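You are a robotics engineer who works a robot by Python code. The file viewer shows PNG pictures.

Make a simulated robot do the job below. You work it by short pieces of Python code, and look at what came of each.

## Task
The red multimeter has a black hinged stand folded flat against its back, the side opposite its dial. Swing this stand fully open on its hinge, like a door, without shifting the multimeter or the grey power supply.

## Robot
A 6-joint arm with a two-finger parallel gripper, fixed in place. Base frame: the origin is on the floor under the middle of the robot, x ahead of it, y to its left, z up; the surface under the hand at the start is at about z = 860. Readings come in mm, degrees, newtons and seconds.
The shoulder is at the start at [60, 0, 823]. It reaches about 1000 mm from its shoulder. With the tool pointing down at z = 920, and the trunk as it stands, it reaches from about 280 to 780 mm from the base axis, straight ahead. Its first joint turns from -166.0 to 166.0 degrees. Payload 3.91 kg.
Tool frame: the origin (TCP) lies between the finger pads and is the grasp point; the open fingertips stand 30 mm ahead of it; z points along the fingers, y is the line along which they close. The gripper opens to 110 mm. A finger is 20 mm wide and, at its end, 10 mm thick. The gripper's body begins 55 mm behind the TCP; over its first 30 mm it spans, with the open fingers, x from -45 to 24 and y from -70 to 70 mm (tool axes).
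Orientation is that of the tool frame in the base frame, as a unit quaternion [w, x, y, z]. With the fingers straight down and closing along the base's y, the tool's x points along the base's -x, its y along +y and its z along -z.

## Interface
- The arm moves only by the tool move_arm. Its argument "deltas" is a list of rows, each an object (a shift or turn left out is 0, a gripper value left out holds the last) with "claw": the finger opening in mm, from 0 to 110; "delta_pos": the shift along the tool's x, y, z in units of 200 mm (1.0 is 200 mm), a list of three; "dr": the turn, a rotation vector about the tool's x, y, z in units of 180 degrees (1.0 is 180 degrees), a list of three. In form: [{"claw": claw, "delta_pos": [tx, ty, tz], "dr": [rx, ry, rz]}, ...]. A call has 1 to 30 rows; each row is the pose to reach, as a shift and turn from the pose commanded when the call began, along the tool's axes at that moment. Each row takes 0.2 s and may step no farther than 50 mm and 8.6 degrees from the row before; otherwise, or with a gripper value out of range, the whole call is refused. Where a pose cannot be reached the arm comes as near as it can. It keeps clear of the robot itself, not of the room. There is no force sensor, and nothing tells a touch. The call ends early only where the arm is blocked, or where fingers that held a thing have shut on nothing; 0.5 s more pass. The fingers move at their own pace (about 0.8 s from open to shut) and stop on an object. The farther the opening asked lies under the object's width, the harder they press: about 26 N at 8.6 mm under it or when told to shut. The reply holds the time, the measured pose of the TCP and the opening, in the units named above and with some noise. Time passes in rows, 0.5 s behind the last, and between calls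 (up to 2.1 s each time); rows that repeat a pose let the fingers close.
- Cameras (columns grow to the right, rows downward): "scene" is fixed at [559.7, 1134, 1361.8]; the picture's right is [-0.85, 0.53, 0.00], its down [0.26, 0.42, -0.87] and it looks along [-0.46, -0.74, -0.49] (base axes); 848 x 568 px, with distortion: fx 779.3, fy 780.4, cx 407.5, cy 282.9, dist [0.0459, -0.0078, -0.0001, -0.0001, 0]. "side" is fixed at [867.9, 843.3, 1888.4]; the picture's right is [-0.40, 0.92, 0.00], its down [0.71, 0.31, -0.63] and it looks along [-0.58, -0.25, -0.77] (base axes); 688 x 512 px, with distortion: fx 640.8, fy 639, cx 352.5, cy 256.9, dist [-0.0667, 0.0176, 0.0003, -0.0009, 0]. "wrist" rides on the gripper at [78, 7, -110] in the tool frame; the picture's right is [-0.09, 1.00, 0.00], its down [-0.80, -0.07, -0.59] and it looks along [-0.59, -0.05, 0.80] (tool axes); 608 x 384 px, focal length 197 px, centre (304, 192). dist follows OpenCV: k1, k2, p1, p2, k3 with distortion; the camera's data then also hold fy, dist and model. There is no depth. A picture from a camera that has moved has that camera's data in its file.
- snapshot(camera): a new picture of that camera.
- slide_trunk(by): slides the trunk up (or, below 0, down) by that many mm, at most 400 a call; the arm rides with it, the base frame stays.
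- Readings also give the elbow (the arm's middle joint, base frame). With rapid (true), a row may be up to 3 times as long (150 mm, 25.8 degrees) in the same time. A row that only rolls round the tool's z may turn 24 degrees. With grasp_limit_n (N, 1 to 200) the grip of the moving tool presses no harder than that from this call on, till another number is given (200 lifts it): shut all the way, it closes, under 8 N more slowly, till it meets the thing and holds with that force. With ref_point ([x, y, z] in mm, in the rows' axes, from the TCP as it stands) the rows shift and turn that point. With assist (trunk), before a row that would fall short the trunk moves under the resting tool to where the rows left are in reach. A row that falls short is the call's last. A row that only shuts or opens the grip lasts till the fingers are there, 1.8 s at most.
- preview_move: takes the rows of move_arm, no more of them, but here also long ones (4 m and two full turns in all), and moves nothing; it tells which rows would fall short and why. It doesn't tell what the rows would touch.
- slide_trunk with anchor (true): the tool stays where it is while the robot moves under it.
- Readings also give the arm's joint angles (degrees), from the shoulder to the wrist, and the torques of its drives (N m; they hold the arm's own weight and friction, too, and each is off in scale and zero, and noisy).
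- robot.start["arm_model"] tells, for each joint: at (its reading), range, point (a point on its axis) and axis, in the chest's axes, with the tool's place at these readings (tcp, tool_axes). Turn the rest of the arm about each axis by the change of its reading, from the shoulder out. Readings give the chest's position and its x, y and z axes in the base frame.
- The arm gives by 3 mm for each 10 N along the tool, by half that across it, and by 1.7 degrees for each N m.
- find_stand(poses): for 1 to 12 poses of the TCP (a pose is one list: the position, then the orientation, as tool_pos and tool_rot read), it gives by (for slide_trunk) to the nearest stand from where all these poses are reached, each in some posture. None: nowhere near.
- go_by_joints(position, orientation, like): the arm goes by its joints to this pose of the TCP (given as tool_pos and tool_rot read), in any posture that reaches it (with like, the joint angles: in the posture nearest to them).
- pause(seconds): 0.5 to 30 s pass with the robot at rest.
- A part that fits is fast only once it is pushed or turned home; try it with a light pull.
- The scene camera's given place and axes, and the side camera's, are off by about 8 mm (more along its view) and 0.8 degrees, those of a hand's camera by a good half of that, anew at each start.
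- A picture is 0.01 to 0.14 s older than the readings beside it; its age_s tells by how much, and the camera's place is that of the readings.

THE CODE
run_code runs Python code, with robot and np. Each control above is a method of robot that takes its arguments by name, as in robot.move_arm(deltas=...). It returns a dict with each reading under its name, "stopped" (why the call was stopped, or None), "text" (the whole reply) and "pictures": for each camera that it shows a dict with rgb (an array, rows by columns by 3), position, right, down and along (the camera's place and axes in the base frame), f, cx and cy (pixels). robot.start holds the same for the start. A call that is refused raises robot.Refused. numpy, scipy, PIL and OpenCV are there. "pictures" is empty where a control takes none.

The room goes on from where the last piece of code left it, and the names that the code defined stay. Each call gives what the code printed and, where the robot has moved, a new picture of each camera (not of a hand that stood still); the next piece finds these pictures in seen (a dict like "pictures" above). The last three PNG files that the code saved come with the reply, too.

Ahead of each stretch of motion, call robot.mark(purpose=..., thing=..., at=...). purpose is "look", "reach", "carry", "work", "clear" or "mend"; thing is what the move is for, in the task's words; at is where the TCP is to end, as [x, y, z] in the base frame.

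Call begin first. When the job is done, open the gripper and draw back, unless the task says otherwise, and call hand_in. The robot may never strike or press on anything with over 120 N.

Request:
begin()

```text
The code runs in /workdir/runs/start0.
clock: 0.0
tool_pos: [201.4, 298.1, 1144.7]
tool_rot: [0.001, 0.0, 1.0, 0.0]
opening: 110.0
joint angles: [-75.9, 2.7, 0.0, 64.4, 0.0, 112.8, 75.8]
joint torques: [-0.88, -7.93, -0.07, -8.54, -0.83, 0.07, 0.01]
elbow: [51.6, -28.5, 1252.8]
trunk travel left (down, up): [-238.0, 302.0]
chest position: [-0.1, 0.4, 824.0]
chest axes: [[1.0, 0.0004, 0.0003], [-0.0004, 1.0, -0.0006], [-0.0003, 0.0006, 1.0]]
at 0 s; pictures: scene, wrist, side
```

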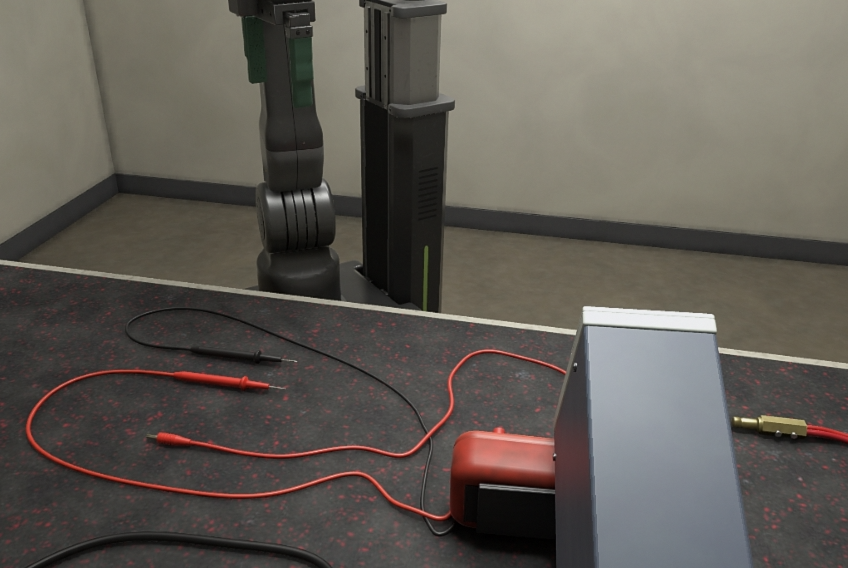

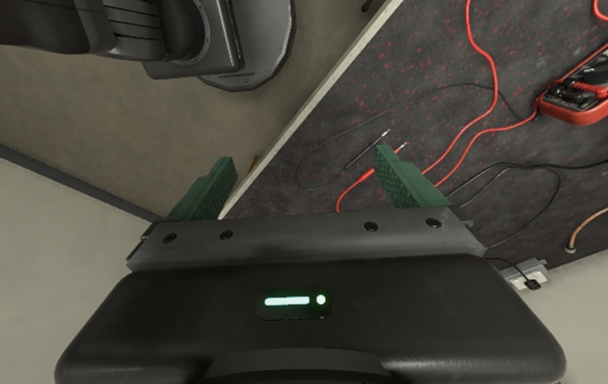

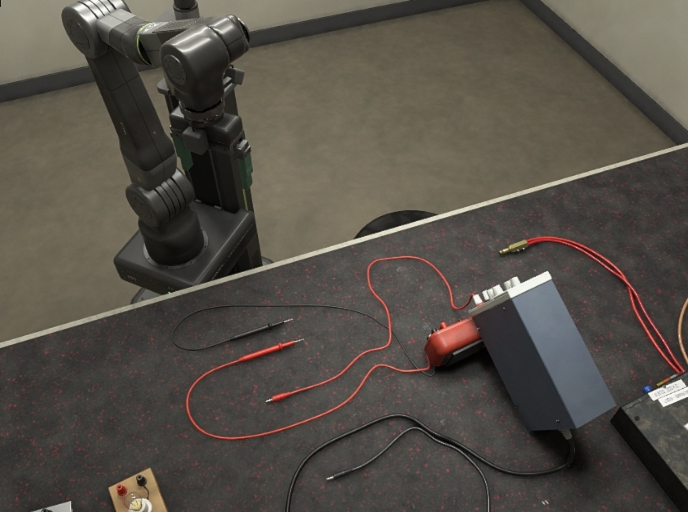

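```python
from PIL import Image
import cv2
s=robot.start
print({k:v for k,v in s.items() if k not in('pictures',)})
for k,p in s['pictures'].items():
    print(k,{a:b for a,b in p.items() if a!='rgb'})
def crop(p,box,sc,name):
    im=Image.fromarray(p['rgb'] if isinstance(p,dict) else p).crop(box)
    im=im.resize((im.width*sc,im.height*sc),Image.BICUBIC); im.save(name)
crop(s['pictures']['scene'],(420,390,620,568),5,'a.png')
crop(s['pictures']['side'],(400,260,560,400),6,'b.png')
crop(s['pictures']['wrist'],(488,20,608,150),6,'c.png')
```

```text
{'stopped': None, 'text': 'clock: 0.0\ntool_pos: [201.4, 298.1, 1144.7]\ntool_rot: [0.001, 0.0, 1.0, 0.0]\nopening: 110.0\njoint angles: [-75.9, 2.7, 0.0, 64.4, 0.0, 112.8, 75.8]\njoint torques: [-0.88, -7.93, -0.07, -8.54, -0.83, 0.07, 0.01]\nelbow: [51.6, -28.5, 1252.8]\ntrunk travel left (down, up): [-238.0, 302.0]\nchest position: [-0.1, 0.4, 824.0]\nchest axes: [[1.0, 0.0004, 0.0003], [-0.0004, 1.0, -0.0006], [-0.0003, 0.0006, 1.0]]', 'clock': 0.0, 'tool_pos': [201.4, 298.1, 1144.7], 'tool_rot': [0.001, 0.0, 1.0, 0.0], 'opening': 110.0, 'joint angles': [-75.9, 2.7, 0.0, 64.4, 0.0, 112.8, 75.8], 'joint torques': [-0.88, -7.93, -0.07, -8.54, -0.83, 0.07, 0.01], 'elbow': [51.6, -28.5, 1252.8], 'trunk travel left (down, up)': [-238.0, 302.0], 'chest position': [-0.1, 0.4, 824.0], 'chest axes': [[1.0, 0.0004, 0.0003], [-0.0004, 1.0, -0.0006], [-0.0003, 0.0006, 1.0]], 'arm_model': {'at': [-75.85, 2.74, 0.0, 64.43, 0.0, 112.82, 75.84], 'range': [[-164.0, 164.0], [-84.0, 118.0], [0.0, 0.0], [2.0, 152.0], [-164.0, 164.0], [-115.0, 115.0], [-172.0, 172.0]], 'point': [[60.2, -0.4, -179.9], [60.2, -0.5, 0.1], [61.8, 5.4, 129.0], [53.2, -29.3, 432.0], [83.9, 92.5, 430.7], [202.2, 295.3, 525.7], [202.1, 295.4, 455.7]], 'axis': [[-0.0003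, 0.0006, -1.0], [-0.9697, 0.2444, 0.0004], [0.0, 0.0, 0.0], [-0.9697, 0.2444, 0.0004], [0.2254, 0.8935, 0.3884], [-0.9697, 0.2444, 0.0004], [-0.0002, 0.0006, -1.0]], 'slides': [False, False, False, False, False, False, False], 'tcp': [202.1, 295.4, 320.7], 'tool_axes': [[-1.0, -0.0003, 0.0002], [-0.0003, 1.0, 0.0006], [-0.0002, 0.0006, -1.0]]}}
scene {'position': array([ 559.7, 1134. , 1361.8]), 'right': array([-0.85  ,  0.5269,  0.    ]), 'down': array([ 0.2577,  0.4158, -0.8722]), 'along': array([-0.4595, -0.7413, -0.4892]), 'f': 779.3, 'cx': 407.5, 'cy': 282.9, 'fy': 780.4, 'dist': array([ 0.0459, -0.0078, -0.0001, -0.0001,  0.    ]), 'model': 'radial', 'age_s': 0.021}
wrist {'position': array([ 123.8,  304.8, 1252.6]), 'right': array([ 8.800e-02,  9.961e-01, -8.000e-04]), 'down': array([ 0.801 , -0.0703,  0.5944]), 'along': array([ 0.5921, -0.053 , -0.8042]), 'f': 196.9, 'cx': 304.0, 'cy': 192.0, 'age_s': 0.018}
side {'position': array([ 867.9,  843.3, 1888.4]), 'right': array([-0.3992,  0.9169,  0.    ]), 'down': array([ 0.7102,  0.3092, -0.6324]), 'along': array([-0.5798, -0.2524, -0.7746]), 'f': 640.8, 'cx': 352.5, 'cy': 256.9, 'fy': 639.0, 'dist': array([-0.0667,  0.0176,  0.0003, -0.0009,  0.    ]), 'model': 'radial', 'age_s': 0.034}
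at 0 s; pictures: a.png, b.png, c.png
```

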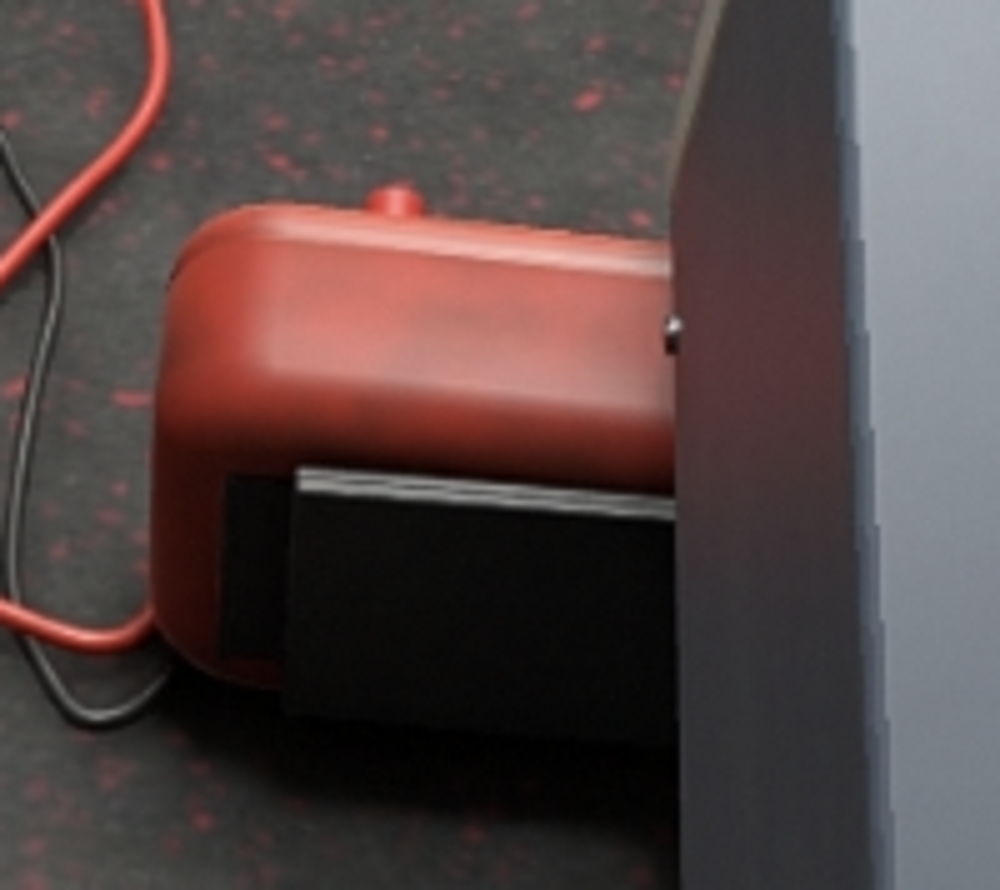

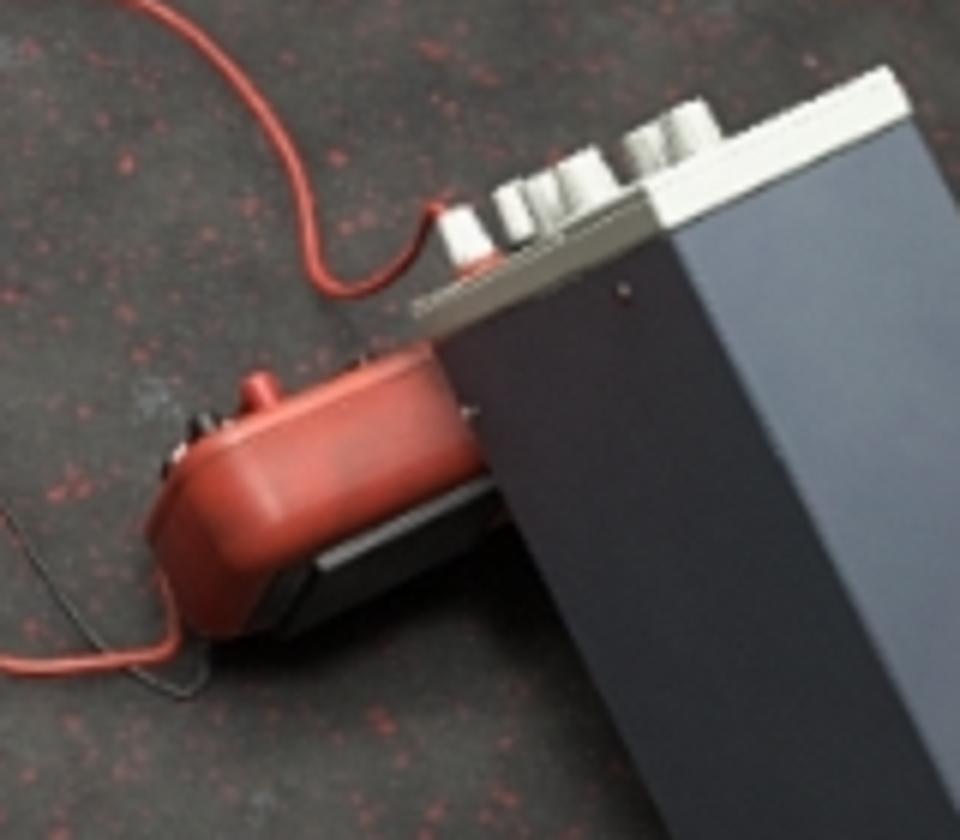

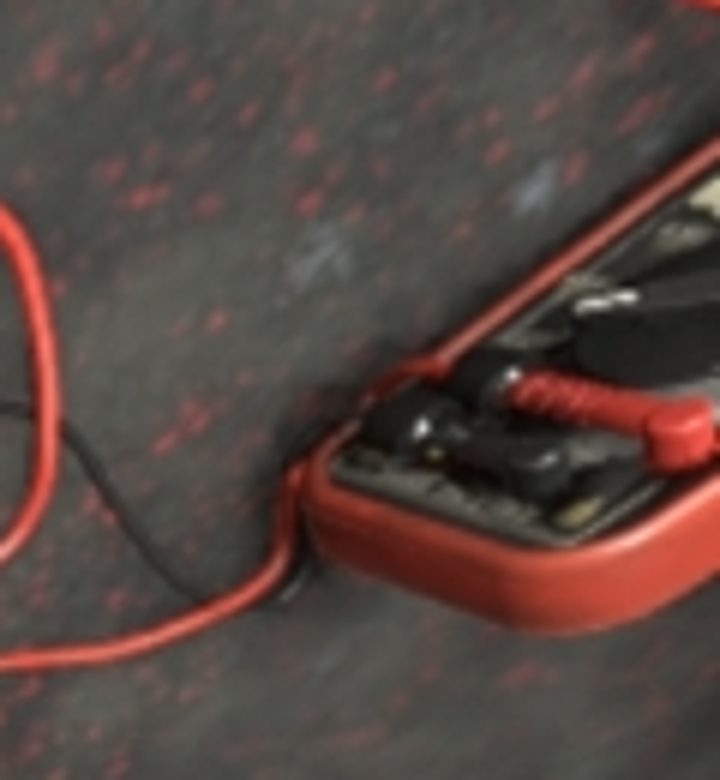

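```python
from scipy.spatial.transform import Rotation as Rot
np.set_printoptions(precision=2,suppress=True)
def KD(p):
    K=np.array([[p['f'],0,p['cx']],[0,p.get('fy',p['f']),p['cy']],[0,0,1.]])
    return K,np.array(p.get('dist',np.zeros(5)),float)
def ray(p,uv):
    K,D=KD(p)
    x,y=cv2.undistortPoints(np.array([[uv]],float),K,D)[0,0]
    d=x*np.array(p['right'])+y*np.array(p['down'])+np.array(p['along'])
    return np.array(p['position'],float),d/np.linalg.norm(d)
def onz(p,uv,z):
    o,d=ray(p,uv); return o+d*(z-o[2])/d[2]
def proj(p,P):
    K,D=KD(p)
    R=np.array([p['right'],p['down'],p['along']],float)
    Q=(np.atleast_2d(P)-np.array(p['position']))@R.T
    return cv2.projectPoints(Q.astype(float),np.zeros(3),np.zeros(3),K,D)[0][:,0]
def tri(*obs):
    A=np.zeros((3,3));b=np.zeros(3);rs=[]
    for p,uv in obs:
        o,d=ray(p,uv);M=np.eye(3)-np.outer(d,d);A+=M;b+=M@o;rs.append((o,M))
    X=np.linalg.solve(A,b)
    return X,[round(float(np.linalg.norm(M@(X-o))),1) for o,M in rs]
S0,D0,W0=s['pictures']['scene'],s['pictures']['side'],s['pictures']['wrist']
print('stand top free corner',tri((S0,(420+298/5,390+478/5)),(D0,(400+320/6,260+562/6))))
print('stand bottom free corner',tri((S0,(420+285/5,390+712/5)),(D0,(400+280/6,260+640/6))))
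print('red plug',tri((S0,(420+397/5,390+192/5)),(D0,(400+258/6,260+380/6)),(W0,(488+680/6,20+430/6))))
print('psu top front left',tri((S0,(583.5,307)),(D0,(400+645/6,260+185/6))))
print('psu top front right',tri((S0,(714,315)),(D0,(400+888/6,260+66/6))))
print('psu top body left',tri((S0,(584,324)),(D0,(400+667/6,260+232/6))))
print('psu top body right',tri((S0,(717,333)),(D0,(400+912/6,260+117/6))))
print('red probe tip',tri((S0,(286,388)),(D0,(304,339.5)),(W0,(406,144))))
print('black probe tip',tri((S0,(297,361.5)),(D0,(293,320)),(W0,(390,129))))
print('banana',tri((S0,(147,438)),(D0,(266,401.5))))
print('brass',tri((S0,(733,421)),(D0,(501,252))))
for uv in [(574,428),(616,405),(525,430)]:
    print(uv,[onz(D0,uv,z) for z in (860,1020)])
```

```text
stand top free corner (array([273.1 , 776.16, 923.68]), [1.8, 1.8])
stand bottom free corner (array([267.22, 769.21, 863.54]), [1.6, 1.6])
red plug (array([220.42, 738.2 , 928.33]), [3.5, 4.6, 4.2])
psu top front left (array([ 244.31,  831.57, 1104.69]), [3.4, 3.4])
psu top front right (array([ 181.79,  880.55, 1104.63]), [3.0, 3.0])
psu top body left (array([ 251.71,  840.52, 1099.06]), [3.7, 3.7])
psu top body right (array([ 190.79,  890.58, 1099.56]), [3.7, 3.7])
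red probe tip (array([314.15, 502.68, 857.43]), [5.6, 2.7, 6.3])
black probe tip (array([281.38, 463.17, 855.51]), [7.4, 3.1, 8.6])
banana (array([462.24, 501.16, 861.08]), [1.8, 1.8])
brass (array([-29.71, 788.23, 868.63]), [0.7, 0.7])
(574, 428) [array([ 295.  , 1009.27,  860.  ]), array([ 384.13,  983.45, 1020.  ])]
(616, 405) [array([ 222.5 , 1069.73,  860.  ]), array([ 322.91, 1034.5 , 1020.  ])]
(525, 430) [array([331.65, 931.84, 860.  ]), array([ 415.08,  918.07, 1020.  ])]
at 0 s; pictures: none, as the robot has not moved
```

```python
def avg(cam,n=8):
    ims=[];p=None
    for i in range(n):
        r=robot.snapshot(camera=cam);p=dict(r['pictures'][cam]);ims.append(p['rgb'].astype(float))
    p['rgbf']=np.mean(ims,0);p['rgb']=p['rgbf'].round().astype(np.uint8);p['r']={k:v for k,v in r.items() if k!='pictures'}
    return p
def cropg(p,box,sc,name,g=0.5):
    a=p.get('rgbf',p['rgb'].astype(float))[box[1]:box[3],box[0]:box[2]]
    a=cv2.resize(a.astype(np.float32),None,fx=sc,fy=sc,interpolation=cv2.INTER_CUBIC)
    a=(np.clip(a/255,0,1)**g*255).astype(np.uint8)
    if name: Image.fromarray(a).save(name)
    return a
S1=avg('scene');D1=avg('side')
print(S1['r']['clock'],D1['r']['clock'])
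cropg(S1,(430,400,600,568),6,'a.png',0.45)
cropg(D1,(410,300,510,390),10,'b.png',0.45)
cropg(D1,(380,240,660,470),4,'c.png',0.6)
```

```text
Traceback (most recent call last):
  File "code3", line 15, in <module>
    print(S1['r']['clock'],D1['r']['clock'])
          ~~~~~~~^^^^^^^^^
KeyError: 'clock'
at 0 s; pictures: none, as the robot has not moved
```

```python
print(S1['r'])
cropg(S1,(430,400,600,568),6,'a.png',0.45)
cropg(D1,(410,300,510,390),10,'b.png',0.45)
cropg(D1,(380,240,660,470),4,'c.png',0.6);
```

```text
{'stopped': None, 'text': 'taken', 'taken': ''}
at 0 s; pictures: a.png, b.png, c.png
```

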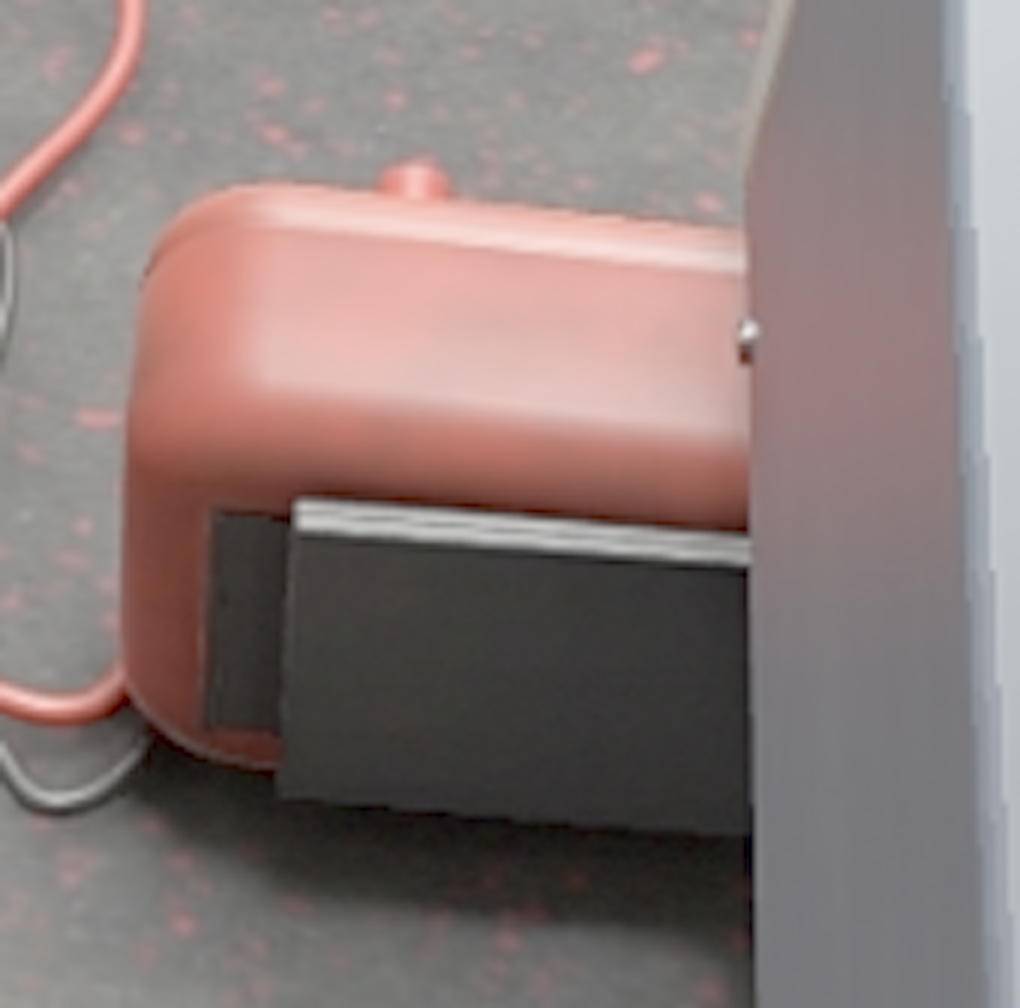

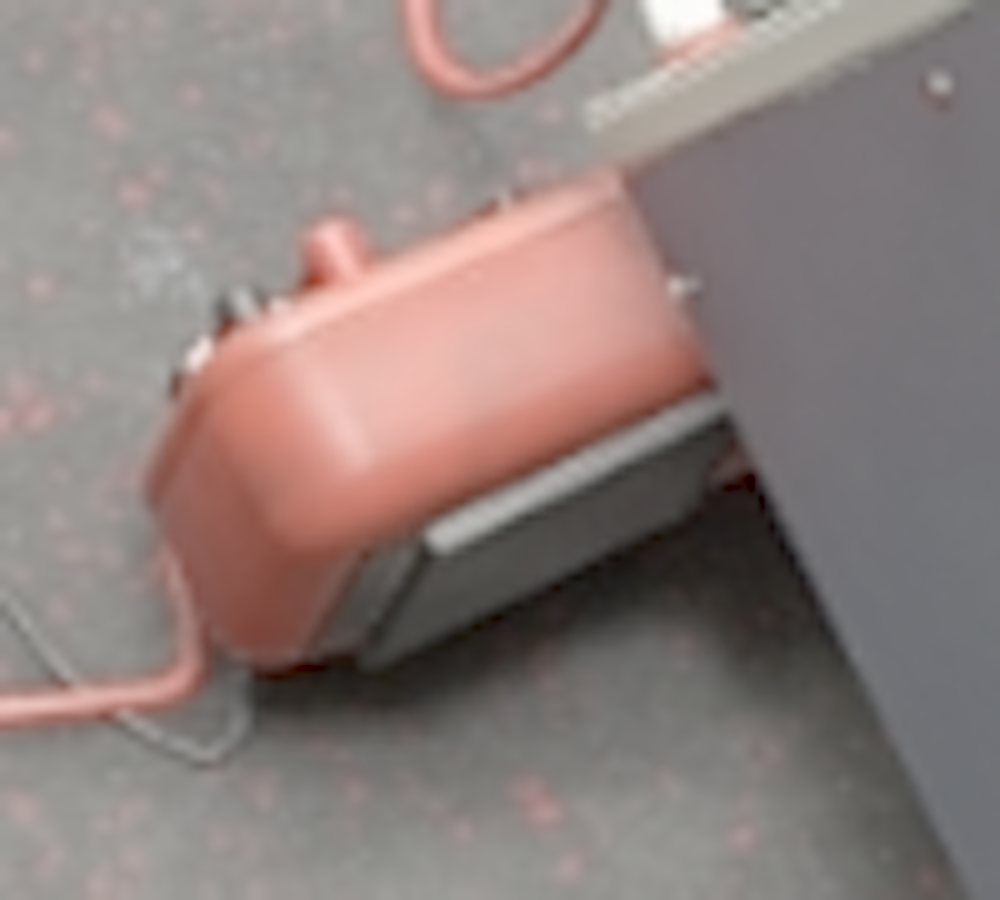

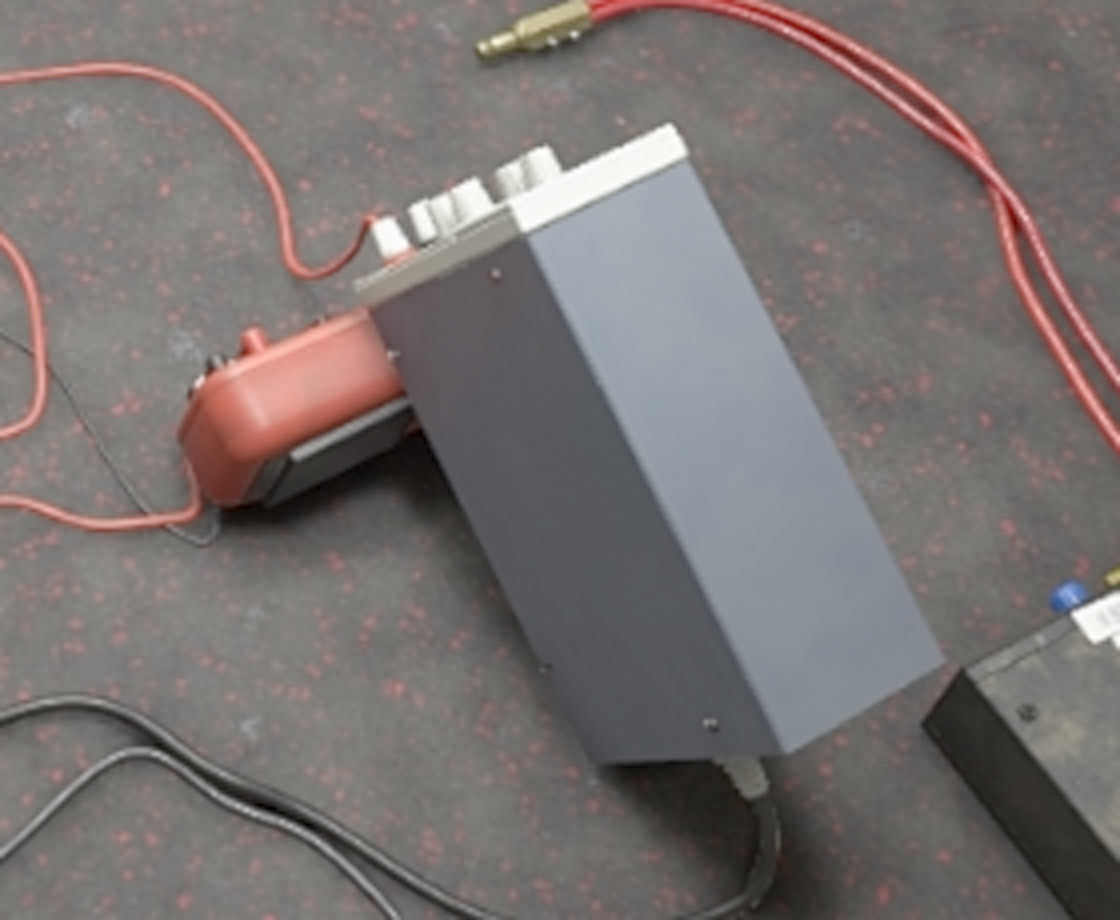

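```python
W1=avg('wrist')
a=cropg(S1,(215,0,335,120),7,None,0.55)
b=cropg(D1,(155,90,275,210),7,None,0.55)
Image.fromarray(np.hstack([a,b])).save('a.png')
cropg(W1,(130,110,480,260),4,'b.png',0.6)
def rect(p,x0,x1,y0,y1,z,res=1.0):
    xs=np.arange(x0,x1,res);ys=np.arange(y1,y0,-res)
    X,Y=np.meshgrid(xs,ys)
    P=np.stack([X.ravel(),Y.ravel(),np.full(X.size,z)],1)
    uv=proj(p,P).reshape(X.shape+(2,)).astype(np.float32)
    dep=((P-p['position'])@p['along']).reshape(X.shape)
    uv[dep<10]=-100
    return cv2.remap(p['rgb'],uv[...,0],uv[...,1],cv2.INTER_CUBIC)
ims=[rect(p,-50,650,300,1100,857,1.2) for p in (S1,D1,W1)]
Image.fromarray(np.hstack(ims)).save('c.png')
```

```text
at 0 s; pictures: a.png, b.png, c.png
```

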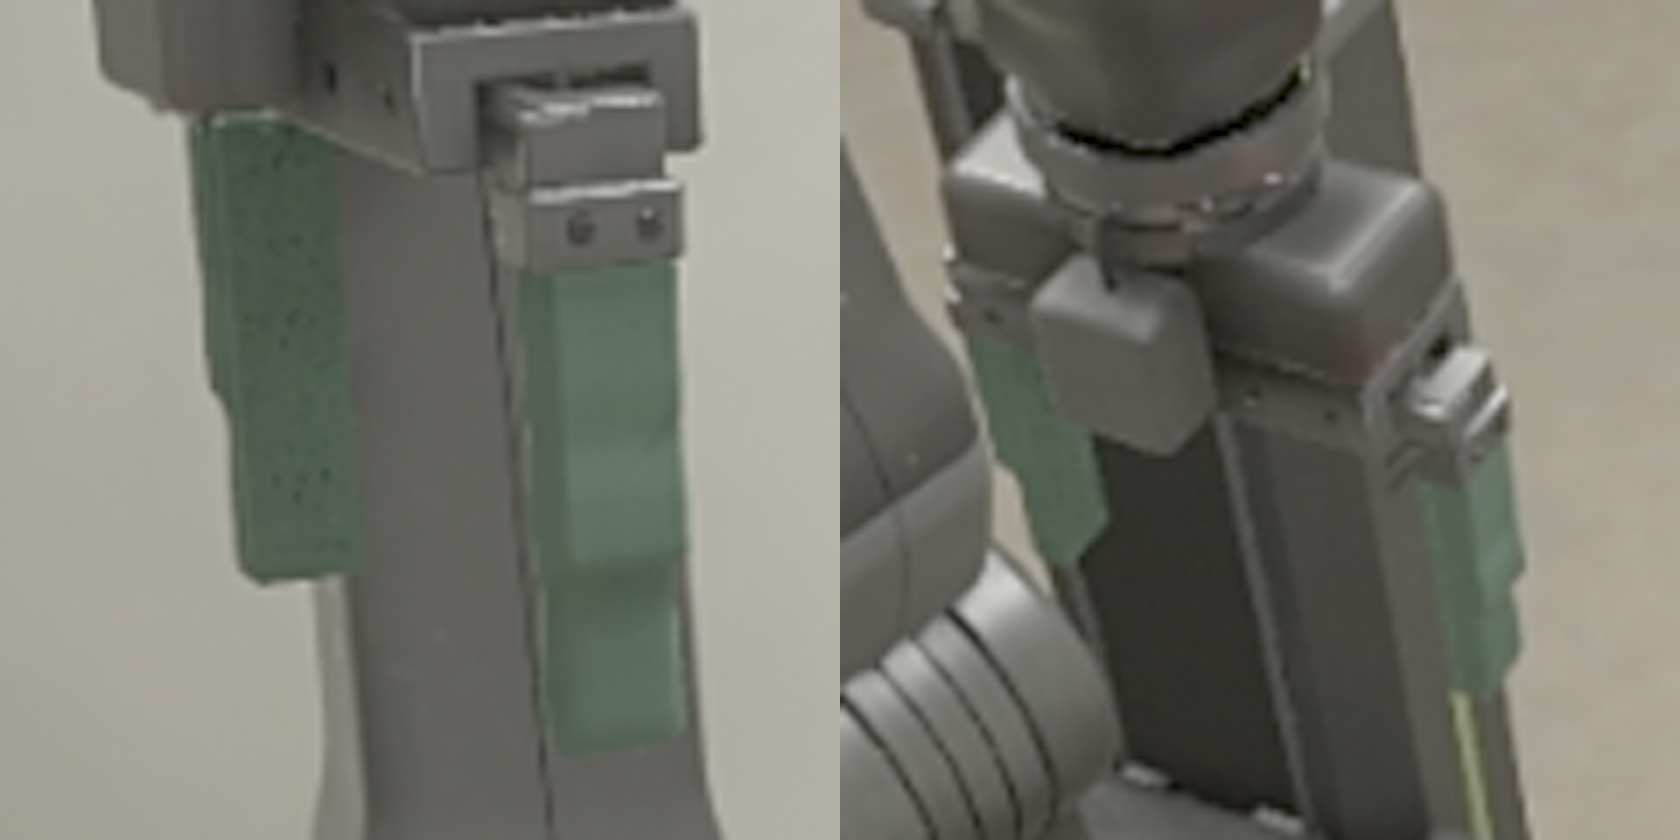

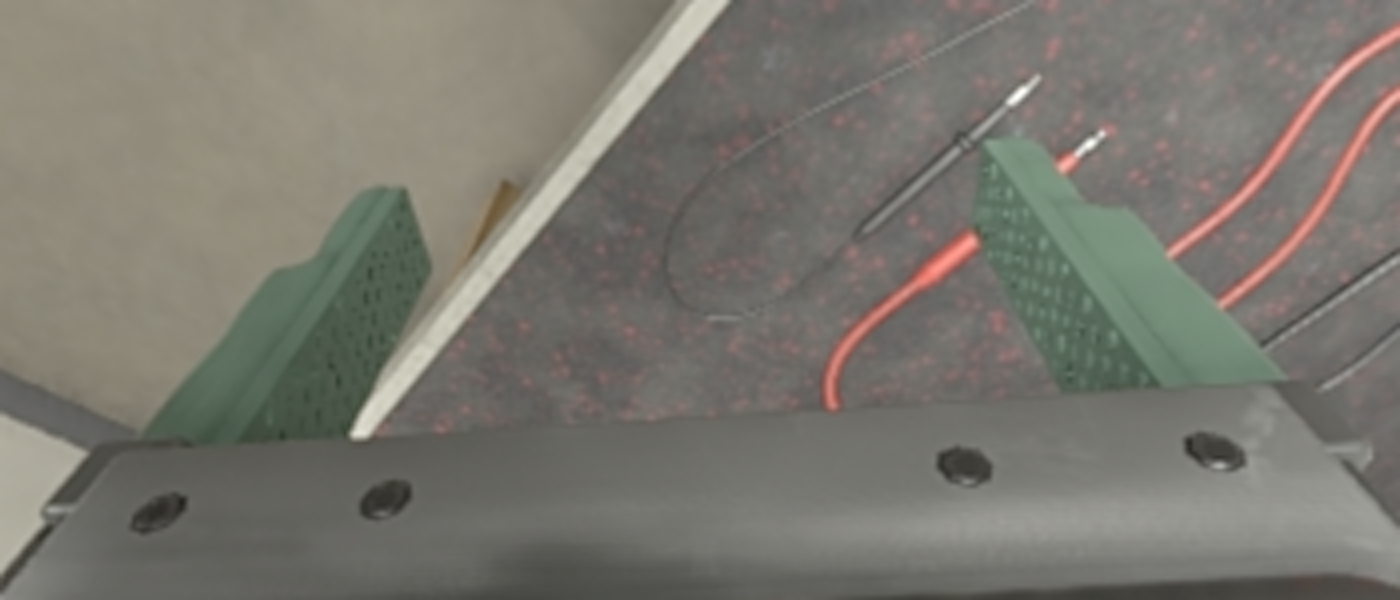

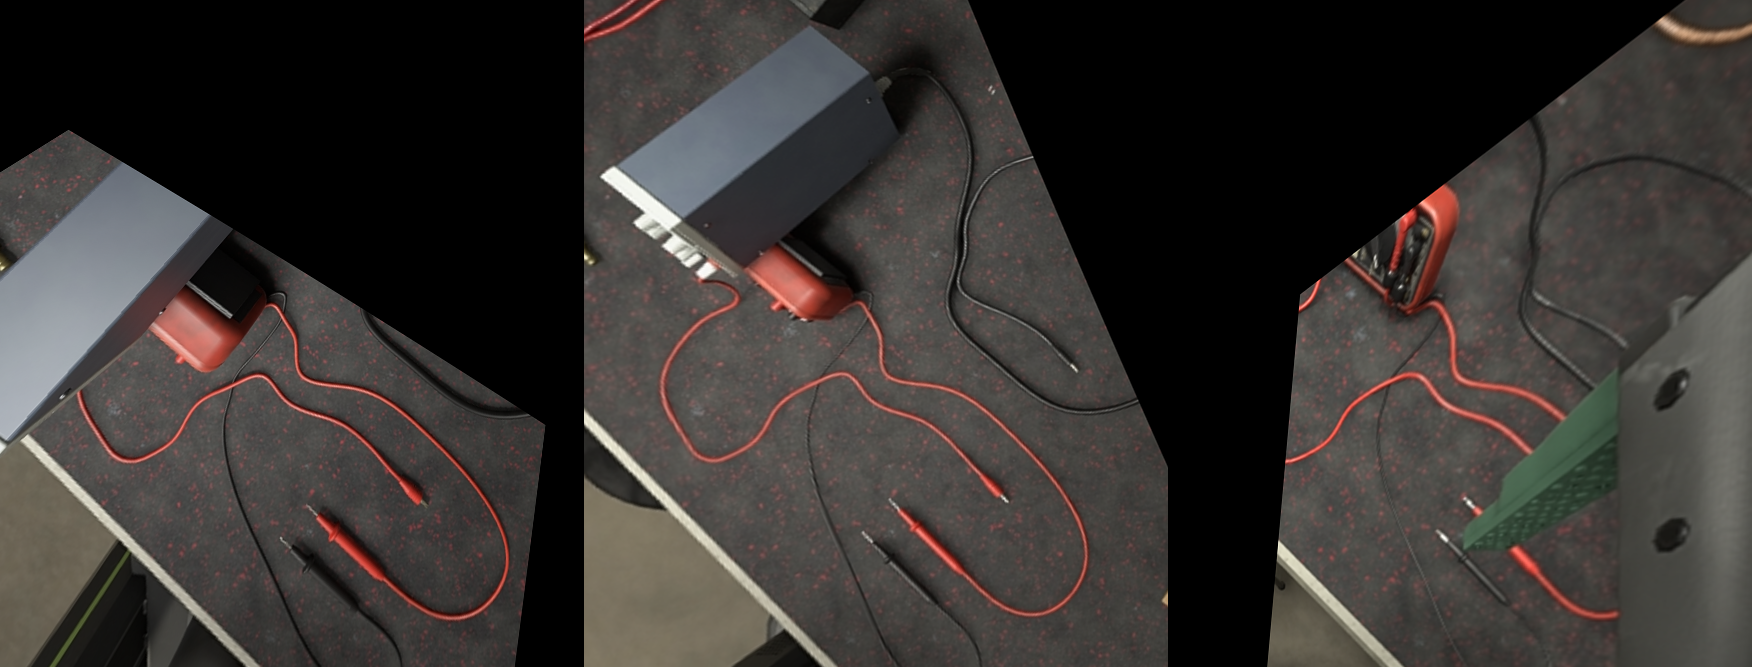

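```python
from scipy.optimize import least_squares
def Rq(q): return Rot.from_quat([q[1],q[2],q[3],q[0]]).as_matrix()
def qR(R):
    x,y,z,w=Rot.from_matrix(R).as_quat(); return [w,x,y,z]
T0=(np.array(s['tool_pos']),Rq(s['tool_rot']))
tipsT=np.array([[10,-55,30],[-10,-55,30],[10,55,30],[-10,55,30],[10,65,30],[-10,65,30],[10,-65,30],[-10,-65,30.]])
tw=T0[0]+tipsT@T0[1].T
print((proj(W1,tw)-[130,110])*4)
print((proj(S1,tw)-[215,0])*7)
print((proj(D1,tw)-[155,90])*7+[840,0])
print('cam in tool',T0[1].T@(W1['position']-T0[0]),T0[1].T@W1['right'],T0[1].T@W1['down'],T0[1].T@W1['along'])
def rect2(p,x0,x1,y0,y1,z,res=1.0):
    xs=np.arange(x0,x1,res);ys=np.arange(y0,y1,res)
    X,Y=np.meshgrid(xs,ys)
    P=np.stack([X.ravel(),Y.ravel(),np.full(X.size,z)],1)
    uv=(proj(p,P)-0.5).reshape(X.shape+(2,)).astype(np.float32)
    dep=((P-p['position'])@p['along']).reshape(X.shape)
    uv[dep<10]=-100
    a=cv2.remap(p.get('rgbf',p['rgb']).astype(np.float32),uv[...,0],uv[...,1],cv2.INTER_CUBIC)
    return a
def feat(a):
    f=(a[...,0]-a[...,1])/(a.sum(-1)/3+15)
    bad=(cv2.GaussianBlur(f,(0,0),1.5)>0.65)|(a.sum(-1)<15)|(a.sum(-1)>400)|(f<-0.12)
    f=cv2.GaussianBlur(f,(0,0),1.2)-cv2.GaussianBlur(f,(0,0),7)
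    return f,bad
def match(pa,pb,z=857,box=(-100,700,150,1100),h=18,sr=20,step=25,thr=0.6):
    fa,ba=feat(rect2(pa,*box,z));fb,bb=feat(rect2(pb,*box,z));out=[]
    for i in range(h+sr,fa.shape[0]-h-sr-1,step):
        for j in range(h+sr,fa.shape[1]-h-sr-1,step):
            if ba[i-h-3:i+h+4,j-h-3:j+h+4].any(): continue
            t=fa[i-h:i+h+1,j-h:j+h+1]
            if t.std()<0.012: continue
            c=cv2.matchTemplate(fb[i-h-sr:i+h+sr+1,j-h-sr:j+h+sr+1],t,cv2.TM_CCOEFF_NORMED)
            _,m,_,(x,y)=cv2.minMaxLoc(c)
            if m<thr or x in(0,2*sr) or y in (0,2*sr): continue
            if bb[i+y-sr-h:i+y-sr+h+1,j+x-sr-h:j+x-sr+h+1].any(): continue
            dx=0.5*(c[y,x-1]-c[y,x+1])/(c[y,x-1]-2*m+c[y,x+1]);dy=0.5*(c[y-1,x]-c[y+1,x])/(c[y-1,x]-2*m+c[y+1,x])
            A=np.array([box[0]+j,box[2]+i,z],float);B=A+[x-sr+dx,y-sr+dy,0]
            out.append((proj(pa,A)[0],proj(pb,B)[0],m,A,B-A))
    return out
mSD=match(S1,D1);mWD=match(W1,D1);mWS=match(W1,S1)
for m in (mSD,mWD,mWS):
    print(len(m),np.median([x[4] for x in m],0),np.std([x[4] for x in m],0))
```

```text
[[ 413.15  208.28]
 [ 441.61  292.89]
 [ 983.49  162.54]
 [ 970.96  253.6 ]
 [1037.57  158.2 ]
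 [1020.99  249.89]
 [ 363.43  212.27]
 [ 395.33  296.32]]
[[445.82 538.29]
 [337.8  553.68]
 [727.47 693.43]
 [612.5  712.06]
 [755.67 708.95]
 [640.03 727.92]
 [422.55 525.46]
 [315.12 540.59]]
[[1127.85  480.52]
 [1085.19  529.27]
 [1502.51  597.59]
 [1462.55  648.88]
 [1537.63  608.58]
 [1497.93  660.12]
 [1094.83  470.22]
 [1051.95  518.74]]
cam in tool [  77.38    6.7  -108.05] [-0.09  1.    0.  ] [-0.8  -0.07 -0.59] [-0.59 -0.05  0.81]
152 [-2.79 -0.03  0.  ] [2.53 0.86 0.  ]
181 [17.42  4.11  0.  ] [1.04 2.3  0.  ]
39 [17.75  4.84  0.  ] [3.1  0.95 0.  ]
at 0 s; pictures: none, as the robot has not moved
```

```python
Rc_t=np.array([T0[1].T@W0[k] for k in('right','down','along')]); pc_t=T0[1].T@(W0['position']-T0[0])
print(Rc_t,pc_t)
U,_,Vt=np.linalg.svd(Rc_t);Rc_t=U@Vt
def fixc(p,v):
    q=dict(p);R=Rot.from_rotvec(np.radians(v[3:6])).as_matrix()
    q['position']=np.array(p['position'])+v[:3]
    for k in('right','down','along'): q[k]=R@np.array(p[k])
    return q
def fixw(p,v):
    q=dict(p);t,Rt=p['T'];R=Rot.from_rotvec(np.radians(v[3:6])).as_matrix()
    q['position']=t+Rt@(pc_t+v[:3])
    for i,k in enumerate(('right','down','along')): q[k]=Rt@R@Rc_t[i]
    return q
W1['T']=T0;W1['k']='w';S1['k']='s';D1['k']='d'
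def cal(p,x=None):
    x=X if x is None else x
    return {'s':lambda:fixc(p,x[0:6]),'d':lambda:fixc(p,x[6:12]),'w':lambda:fixw(p,x[12:18])}[p['k']]()
def onzN(p,uv,z):
    K,D=KD(p);xy=cv2.undistortPoints(np.array(uv,float).reshape(-1,1,2),K,D)[:,0]
    d=xy[:,:1]*p['right']+xy[:,1:]*p['down']+p['along'];o=p['position']
    return o+d*((z-o[2])/d[:,2:])
def tw_(T,P): return T[0]+np.array(P,float)@T[1].T
pairs=[(S1,D1,mSD),(W1,D1,mWD),(W1,S1,mWS)]
known=[(W1,tw_(T0,tipsT[:4]),np.array([[405,187],[432,268],[983,141],[973,228]])/4+[130,110],0.5),
 (S1,tw_(T0,[[10,-55,30],[-10,-55,30],[10,65,30],[-10,65,30],[-10,55,30]]),np.array([[364,573],[258,584],[688,737],[575,756],[548,740]])/7+[215,0],0.8),
 (D1,tw_(T0,[[10,-55,30],[-10,-55,30],[10,65,30],[-10,65,30]]),(np.array([[1110,522],[1068,568],[1519,653],[1482,702]])-[840,0])/7+[155,90],0.8)]
free=[]
def resid(x,verbose=False):
    r=[x[0:3]/7,x[3:6]/0.6,x[6:9]/7,x[9:12]/0.6,x[12:15]/3.5,x[15:18]/0.4,[(x[18]-860)/8]]
    for pa,pb,m in pairs:
        A=onzN(cal(pa,x),[k[0] for k in m],x[18]);B=onzN(cal(pb,x),[k[1] for k in m],x[18])
        e=(A-B)[:,:2];r.append(e.ravel()/1.2)
        if verbose: print('pair',pa['k'],pb['k'],len(m),np.median(e,0),np.median(abs(e),0))
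    for p,P,uv,sg in known:
        e=proj(cal(p,x),P)-uv;r.append(e.ravel()/sg)
        if verbose: print('known',p['k'],e.ravel())
    for obs in free:
        o=[(cal(p,x),uv) for p,uv in obs];P,_=tri(*o)
        e=np.concatenate([proj(p,P)[0]-uv for p,uv in o]);r.append(e/0.6)
        if verbose: print('free',P,e)
    return np.concatenate(r)
free=[[(S1,(583.5,307)),(D1,(400+645/6,260+185/6))],[(S1,(714,315)),(D1,(400+888/6,260+66/6))],[(S1,(717,333)),(D1,(400+912/6,260+117/6))]]
x0=np.zeros(19);x0[18]=858
sol=least_squares(resid,x0,loss='soft_l1');X=sol.x;print(X);resid(X,True)
print(np.sqrt(np.diag(np.linalg.inv(sol.jac.T@sol.jac))))
Sc,Dc=cal(S1),cal(D1)
sp=lambda x,y:(Sc,(430+x/6,400+y/6)); dp=lambda x,y:(Dc,(410+x/10,300+y/10))
print('top outer',tri(sp(296,528),dp(440,555)))
print('top inner',tri(sp(297,500),dp(425,530)))
print('bot outer',tri(sp(279,797),dp(368,672)))
print('pad top',tri(sp(212,515),dp(365,550)))
print('pad bot',tri(sp(207,727),dp(305,660)))
```

```text
[[-0.09  1.    0.  ]
 [-0.8  -0.07 -0.59]
 [-0.59 -0.05  0.81]] [  77.38    6.7  -108.05]
[ -0.78 -15.63 -14.15  -0.46   1.11  -0.9  -11.35  -8.17 -12.3   -0.04
   0.52  -0.06  -4.24  -0.13  -1.61  -0.13  -0.05  -0.17 861.77]
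pair s d 152 [ 0.02 -0.  ] [0.12 0.1 ]
pair w d 181 [-0.   -0.01] [0.18 0.19]
pair w s 39 [-0.07 -0.13] [0.13 0.16]
known w [ 0.39 -0.81  0.87  0.71 -0.34 -0.81 -1.04  0.81]
known s [ 0.77 -0.65  0.14 -0.22  0.09  0.12 -0.64 -0.07 -0.84 -0.03]
known d [ 0.   -0.64 -0.22 -0.15  1.01 -0.68  0.51 -0.21]
free [ 234.36  822.65 1103.39] [0.01 0.04 0.05 0.02]
free [ 171.05  870.95 1102.59] [ 0.4  -0.16 -0.06  0.14]
free [ 180.1   880.87 1097.44] [-0.4   0.28  0.18 -0.11]
[3.66 4.31 1.49 0.05 0.05 0.22 4.02 4.17 4.02 0.1  0.07 0.22 0.58 0.46
 0.73 0.03 0.06 0.22 1.38]
top outer (array([264.74, 770.87, 927.58]), [0.1, 0.1])
top inner (array([261.39, 766.97, 927.75]), [0.1, 0.1])
bot outer (array([257.21, 762.53, 869.75]), [0.0, 0.0])
pad top (array([267.11, 758.25, 922.14]), [1.2, 1.2])
pad bot (array([262.13, 751.82, 875.44]), [0.5, 0.5])
at 0 s; pictures: none, as the robot has not moved
```

```python
O=np.array([263,769,928.]);u=np.array([0.795,-0.607,0]);u/=np.linalg.norm(u);n=np.array([-u[1],u[0],0]);ez=np.array([0,0,1.])
B=np.array([u,n,ez])
loc=lambda P:(np.array(P)-O)@B.T
wor=lambda p:O+np.array(p,float)@B
def Rtool(beta,gamma,yaw=0):
    z=-np.tan(np.radians(beta))*u+np.tan(np.radians(gamma))*n-ez;z/=np.linalg.norm(z)
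    a=np.radians(yaw);m=-np.sin(a)*u+np.cos(a)*n   # plate normal; tool x lies in the plate
    x=np.cross(z,m);x/=np.linalg.norm(x)
    return np.array([x,np.cross(z,x),z]).T
am=s['arm_model']
def fk(q,chest):
    pts=[np.array(p,float) for p in am['point']];ax=[np.array(a,float) for a in am['axis']]
    R=np.eye(3);t=np.zeros(3);out=[]
    for i in range(7):
        out.append(R@pts[i]+t+chest)
        if np.linalg.norm(ax[i])<.5: continue
        Ri=Rot.from_rotvec(ax[i]/np.linalg.norm(ax[i])*np.radians(q[i]-am['at'][i])).as_matrix()
        t=t+R@(pts[i]-Ri@pts[i]);R=R@Ri
    return R@np.array(am['tcp'])+t+chest,R@np.array(am['tool_axes']).T,out
def ik(p,R,chest,q0):
    idx=[0,1,3,4,5,6]
    def f(v):
        q=np.zeros(7);q[idx]=v;a,b,_=fk(q,chest)
        return np.r_[a-p,200*Rot.from_matrix(b@R.T).as_rotvec()]
    rg=np.array(am['range'])[idx]
    so=least_squares(f,np.array(q0)[idx],bounds=(rg[:,0],rg[:,1]));q=np.zeros(7);q[idx]=so.x
    return q,np.linalg.norm(so.fun)
print('psu front bottom',tri((Sc,(553.8,430)),(Dc,(410+585/10,300+110/10))))
print('stand far bottom corner',loc(onz(Dc,(480,350.5),870)),'top edge',loc(onz(*sp(745,563),927.6)),loc(onz(*dp(725,415),927.6)),'bottom edge',loc(onz(*sp(745,838),869.75)))
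poses=[]
for tip,b,g,yw in [((15,35,55),20,8,0),((-5,0,0),20,15,0),((-5,0,0),10,15,0),((-15,35,-15),25,20,20),((-40,65,-15),30,25,40)]:
    R=Rtool(b,g,yw);p=wor(tip)-30*R[:,2];poses.append(list(p)+qR(R))
    for dz in (0,150,240):
        q,e=ik(p,R,np.array([0,0,824.+dz]),[-70,60,0,40,0,60,-60]);print(tip,dz,q,round(e,1))
print(R)
print(robot.find_stand(poses=[[float(v) for v in p] for p in poses])['text'])
```

```text
psu front bottom (array([185.64, 767.57, 949.94]), [3.1, 3.1])
stand far bottom corner [-73.5   -7.62 -58.  ] top edge [-56.28   3.09  -0.4 ] [-59.29   3.76  -0.4 ] bottom edge [-62.77  -7.53 -58.25]
(15, 35, 55) 0 [-73.6   61.3    0.     2.    15.16  92.2  -62.49] 46.1
(15, 35, 55) 150 [-73.33  71.26   0.     2.    15.58  90.54 -65.37] 7.6
(15, 35, 55) 240 [-73.26  74.33   0.     9.21  15.87  82.23 -68.23] 0.0
(-5, 0, 0) 0 [-76.72  61.61   0.     7.52  11.7   89.44 -61.3 ] 0.0
(-5, 0, 0) 150 [-76.7   61.99   0.    30.25  12.75  66.84 -66.29] 0.0
(-5, 0, 0) 240 [-76.67  66.61   0.    35.37  13.96  57.38 -68.86] 0.0
(-5, 0, 0) 0 [-79.73  64.6    0.     2.     1.81  94.78 -61.13] 4.7
(-5, 0, 0) 150 [-79.68  64.06   0.    26.49   2.01  71.8  -61.98] 0.0
(-5, 0, 0) 240 [-79.68  68.15   0.    32.67   2.17  61.53 -62.39] 0.0
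(-15, 35, -15) 0 [-75.61  65.09   0.     4.38  14.39  83.42 -81.24] 0.0
(-15, 35, -15) 150 [-75.56  65.84   0.    26.16  16.32  61.68 -87.51] 0.0
(-15, 35, -15) 240 [-75.51  70.76   0.    30.33  18.07  53.01 -90.75] 0.0
(-40, 65, -15) 0 [ -75.9    67.47    0.      2.     16.39   76.47 -102.83] 6.5
(-40, 65, -15) 150 [ -75.75   69.94    0.     19.44   19.04   58.85 -109.52] 0.0
(-40, 65, -15) 240 [ -75.68   74.75    0.     23.45   21.23   50.58 -113.32] 0.0
[[ 0.99 -0.05 -0.14]
 [ 0.05 -0.81  0.58]
 [-0.14 -0.58 -0.8 ]]
by: None
at 0 s; pictures: scene, wrist, side
```

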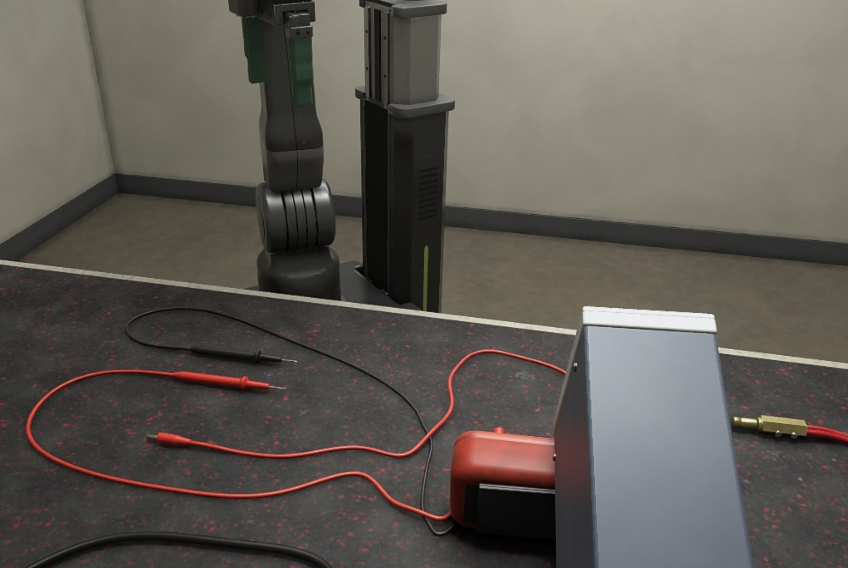

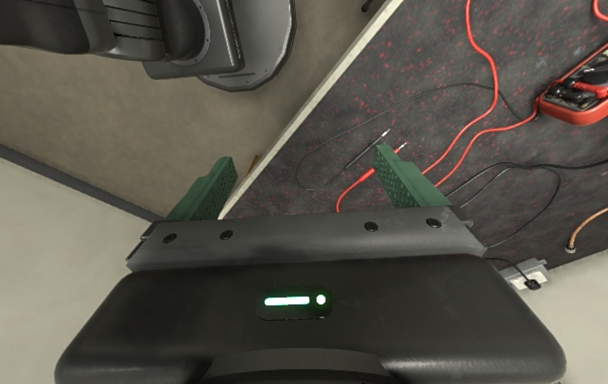

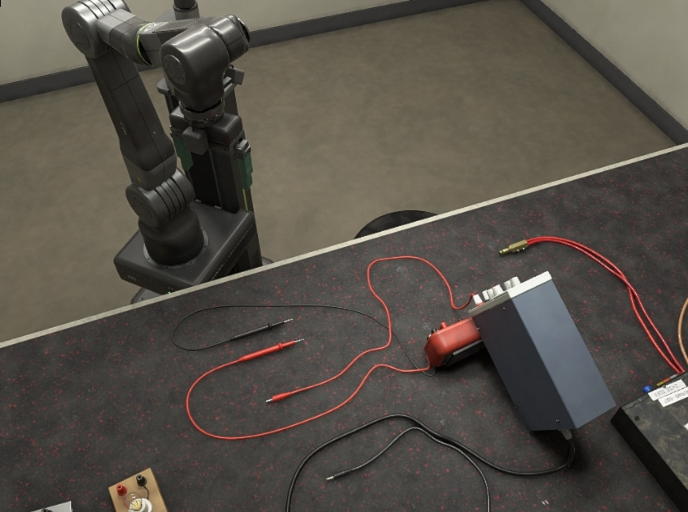

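```python
from scipy.spatial.transform import Slerp
def boxpts(x0,x1,y0,y1,z0,z1,st=8):
    g=[np.linspace(a,b,max(2,int(abs(b-a)/st)+1)) for a,b in((x0,x1),(y0,y1),(z0,z1))]
    return np.stack(np.meshgrid(*g),-1).reshape(-1,3)
def gpts(c):
    h=c/2
    return np.vstack([boxpts(-10,10,h,h+10,0,30),boxpts(-10,10,-h-10,-h,0,30),boxpts(-12,12,h,h+18,-55,0),boxpts(-12,12,-h-18,-h,-55,0),
      boxpts(-45,24,-70,70,-85,-55),boxpts(-45,40,-75,75,-130,-85),boxpts(40,100,-20,35,-140,-85),boxpts(-50,50,-50,50,-250,-130)])
# supply box in local axes
a0=loc([234.4,822.65,1103.4]);print(a0,loc([171,871,1102.6]),loc([185.6,767.6,950]))
def onu(p,uv,uu):
    o,d=ray(p,uv);o=loc(o);d=B@d;return o+d*(uu-o[0])/d[0]
for nm,uv in [('rear top',(380+783/4,240+753/4)),('rear bot',(380+598/4,240+765/4)),('front bot',(410+585/10,300+110/10))]: print(nm,onu(Dc,uv,-55))
def psudist(P):
    L=loc(P)-a0;t=np.radians(22)
    a=L[:,1]*np.cos(t)-L[:,2]*np.sin(t);b=L[:,1]*np.sin(t)+L[:,2]*np.cos(t)
    Q=np.stack([L[:,0],a,b],1);lo=np.array([-82,-25,-165]);hi=np.array([0,240,0])
    return np.linalg.norm(np.maximum(0,np.maximum(lo-Q,Q-hi)),axis=1).min()
def ease(N,r=0.25):
    t=(np.arange(N)+.5)/N;v=np.minimum(1,np.minimum(t,1-t)/r);return np.cumsum(v)/v.sum()
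def path(A,Bp,N,c0,c1):
    sl=Slerp([0,1],Rot.from_matrix([A[1],Bp[1]]))
    return [(A[0]+(Bp[0]-A[0])*t,sl(min(t,1)).as_matrix(),c0+(c1-c0)*t) for t in ease(N)]
def rows(C,pl):
    return [{'claw':float(np.clip(c,0,110)),'delta_pos':[float(v) for v in C[1].T@(p-C[0])/200],'dr':[float(v) for v in Rot.from_matrix(C[1].T@R).as_rotvec()/np.pi]} for p,R,c in pl]
R1=Rtool(18,15,15);p1=wor((10,30,45))-30*R1[:,2]
print('cam',loc(p1+R1@pc_t),p1)
pl=path(T0,(p1,R1),26,110,40);q=s['joint angles']
for p,R,c in pl[::3]+pl[-1:]:
    q,e=ik(p,R,np.array([0,0,1064.]),q);print(p,q,round(e,1),round(psudist(p+gpts(c)@R.T)))
poses[0]=list(p1)+qR(R1)
print(robot.find_stand(poses=[[float(v) for v in p] for p in poses])['text'])
```

```text
[-55.29  25.29 175.4 ] [-135.02   25.24  174.6 ] [-60.67 -48.08  22.  ]
rear top [-55.   223.94  67.58]
rear bot [-55.   160.73 -63.43]
front bot [-55.   -41.65  38.65]
cam [125.11   9.09 151.8 ] [ 291.8   775.44 1000.65]
[ 201.76  299.98 1144.13] [-76.23   5.76   0.   100.39  -0.24  73.76  75.7 ] 0.0 419
[ 207.09  328.17 1135.63] [-77.26   9.32   0.    98.53  -1.67  70.79  68.18] 0.0 391
[ 218.84  390.18 1116.91] [-78.67  16.83   0.    93.88  -4.27  64.61  50.87] 0.0 332
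[ 232.72  463.48 1094.79] [-79.18  25.34   0.    87.19  -5.76  58.17  28.78] 0.0 269
[ 246.6   536.77 1072.67] [-78.81  33.76   0.    78.68  -4.75  53.47   4.39] 0.0 208
[ 260.48  610.06 1050.56] [-77.88  42.55   0.    67.52  -0.88  51.82 -22.39] 0.0 149
[ 274.36  683.35 1028.44] [-76.68  52.35   0.    52.62   4.79  54.7  -50.23] 0.0 96
[ 286.1   745.37 1009.72] [-75.69  62.41   0.    35.33   9.45  61.81 -72.68] 0.0 59
[ 291.44  773.56 1001.22] [-75.29  68.15   0.    24.75  11.2   67.06 -82.03] 0.0 38
[ 291.8   775.44 1000.65] [-75.27  68.58   0.    23.94  11.3   67.48 -82.62] 0.0 36
by: 300.0
at 0 s; pictures: scene, wrist, side
```

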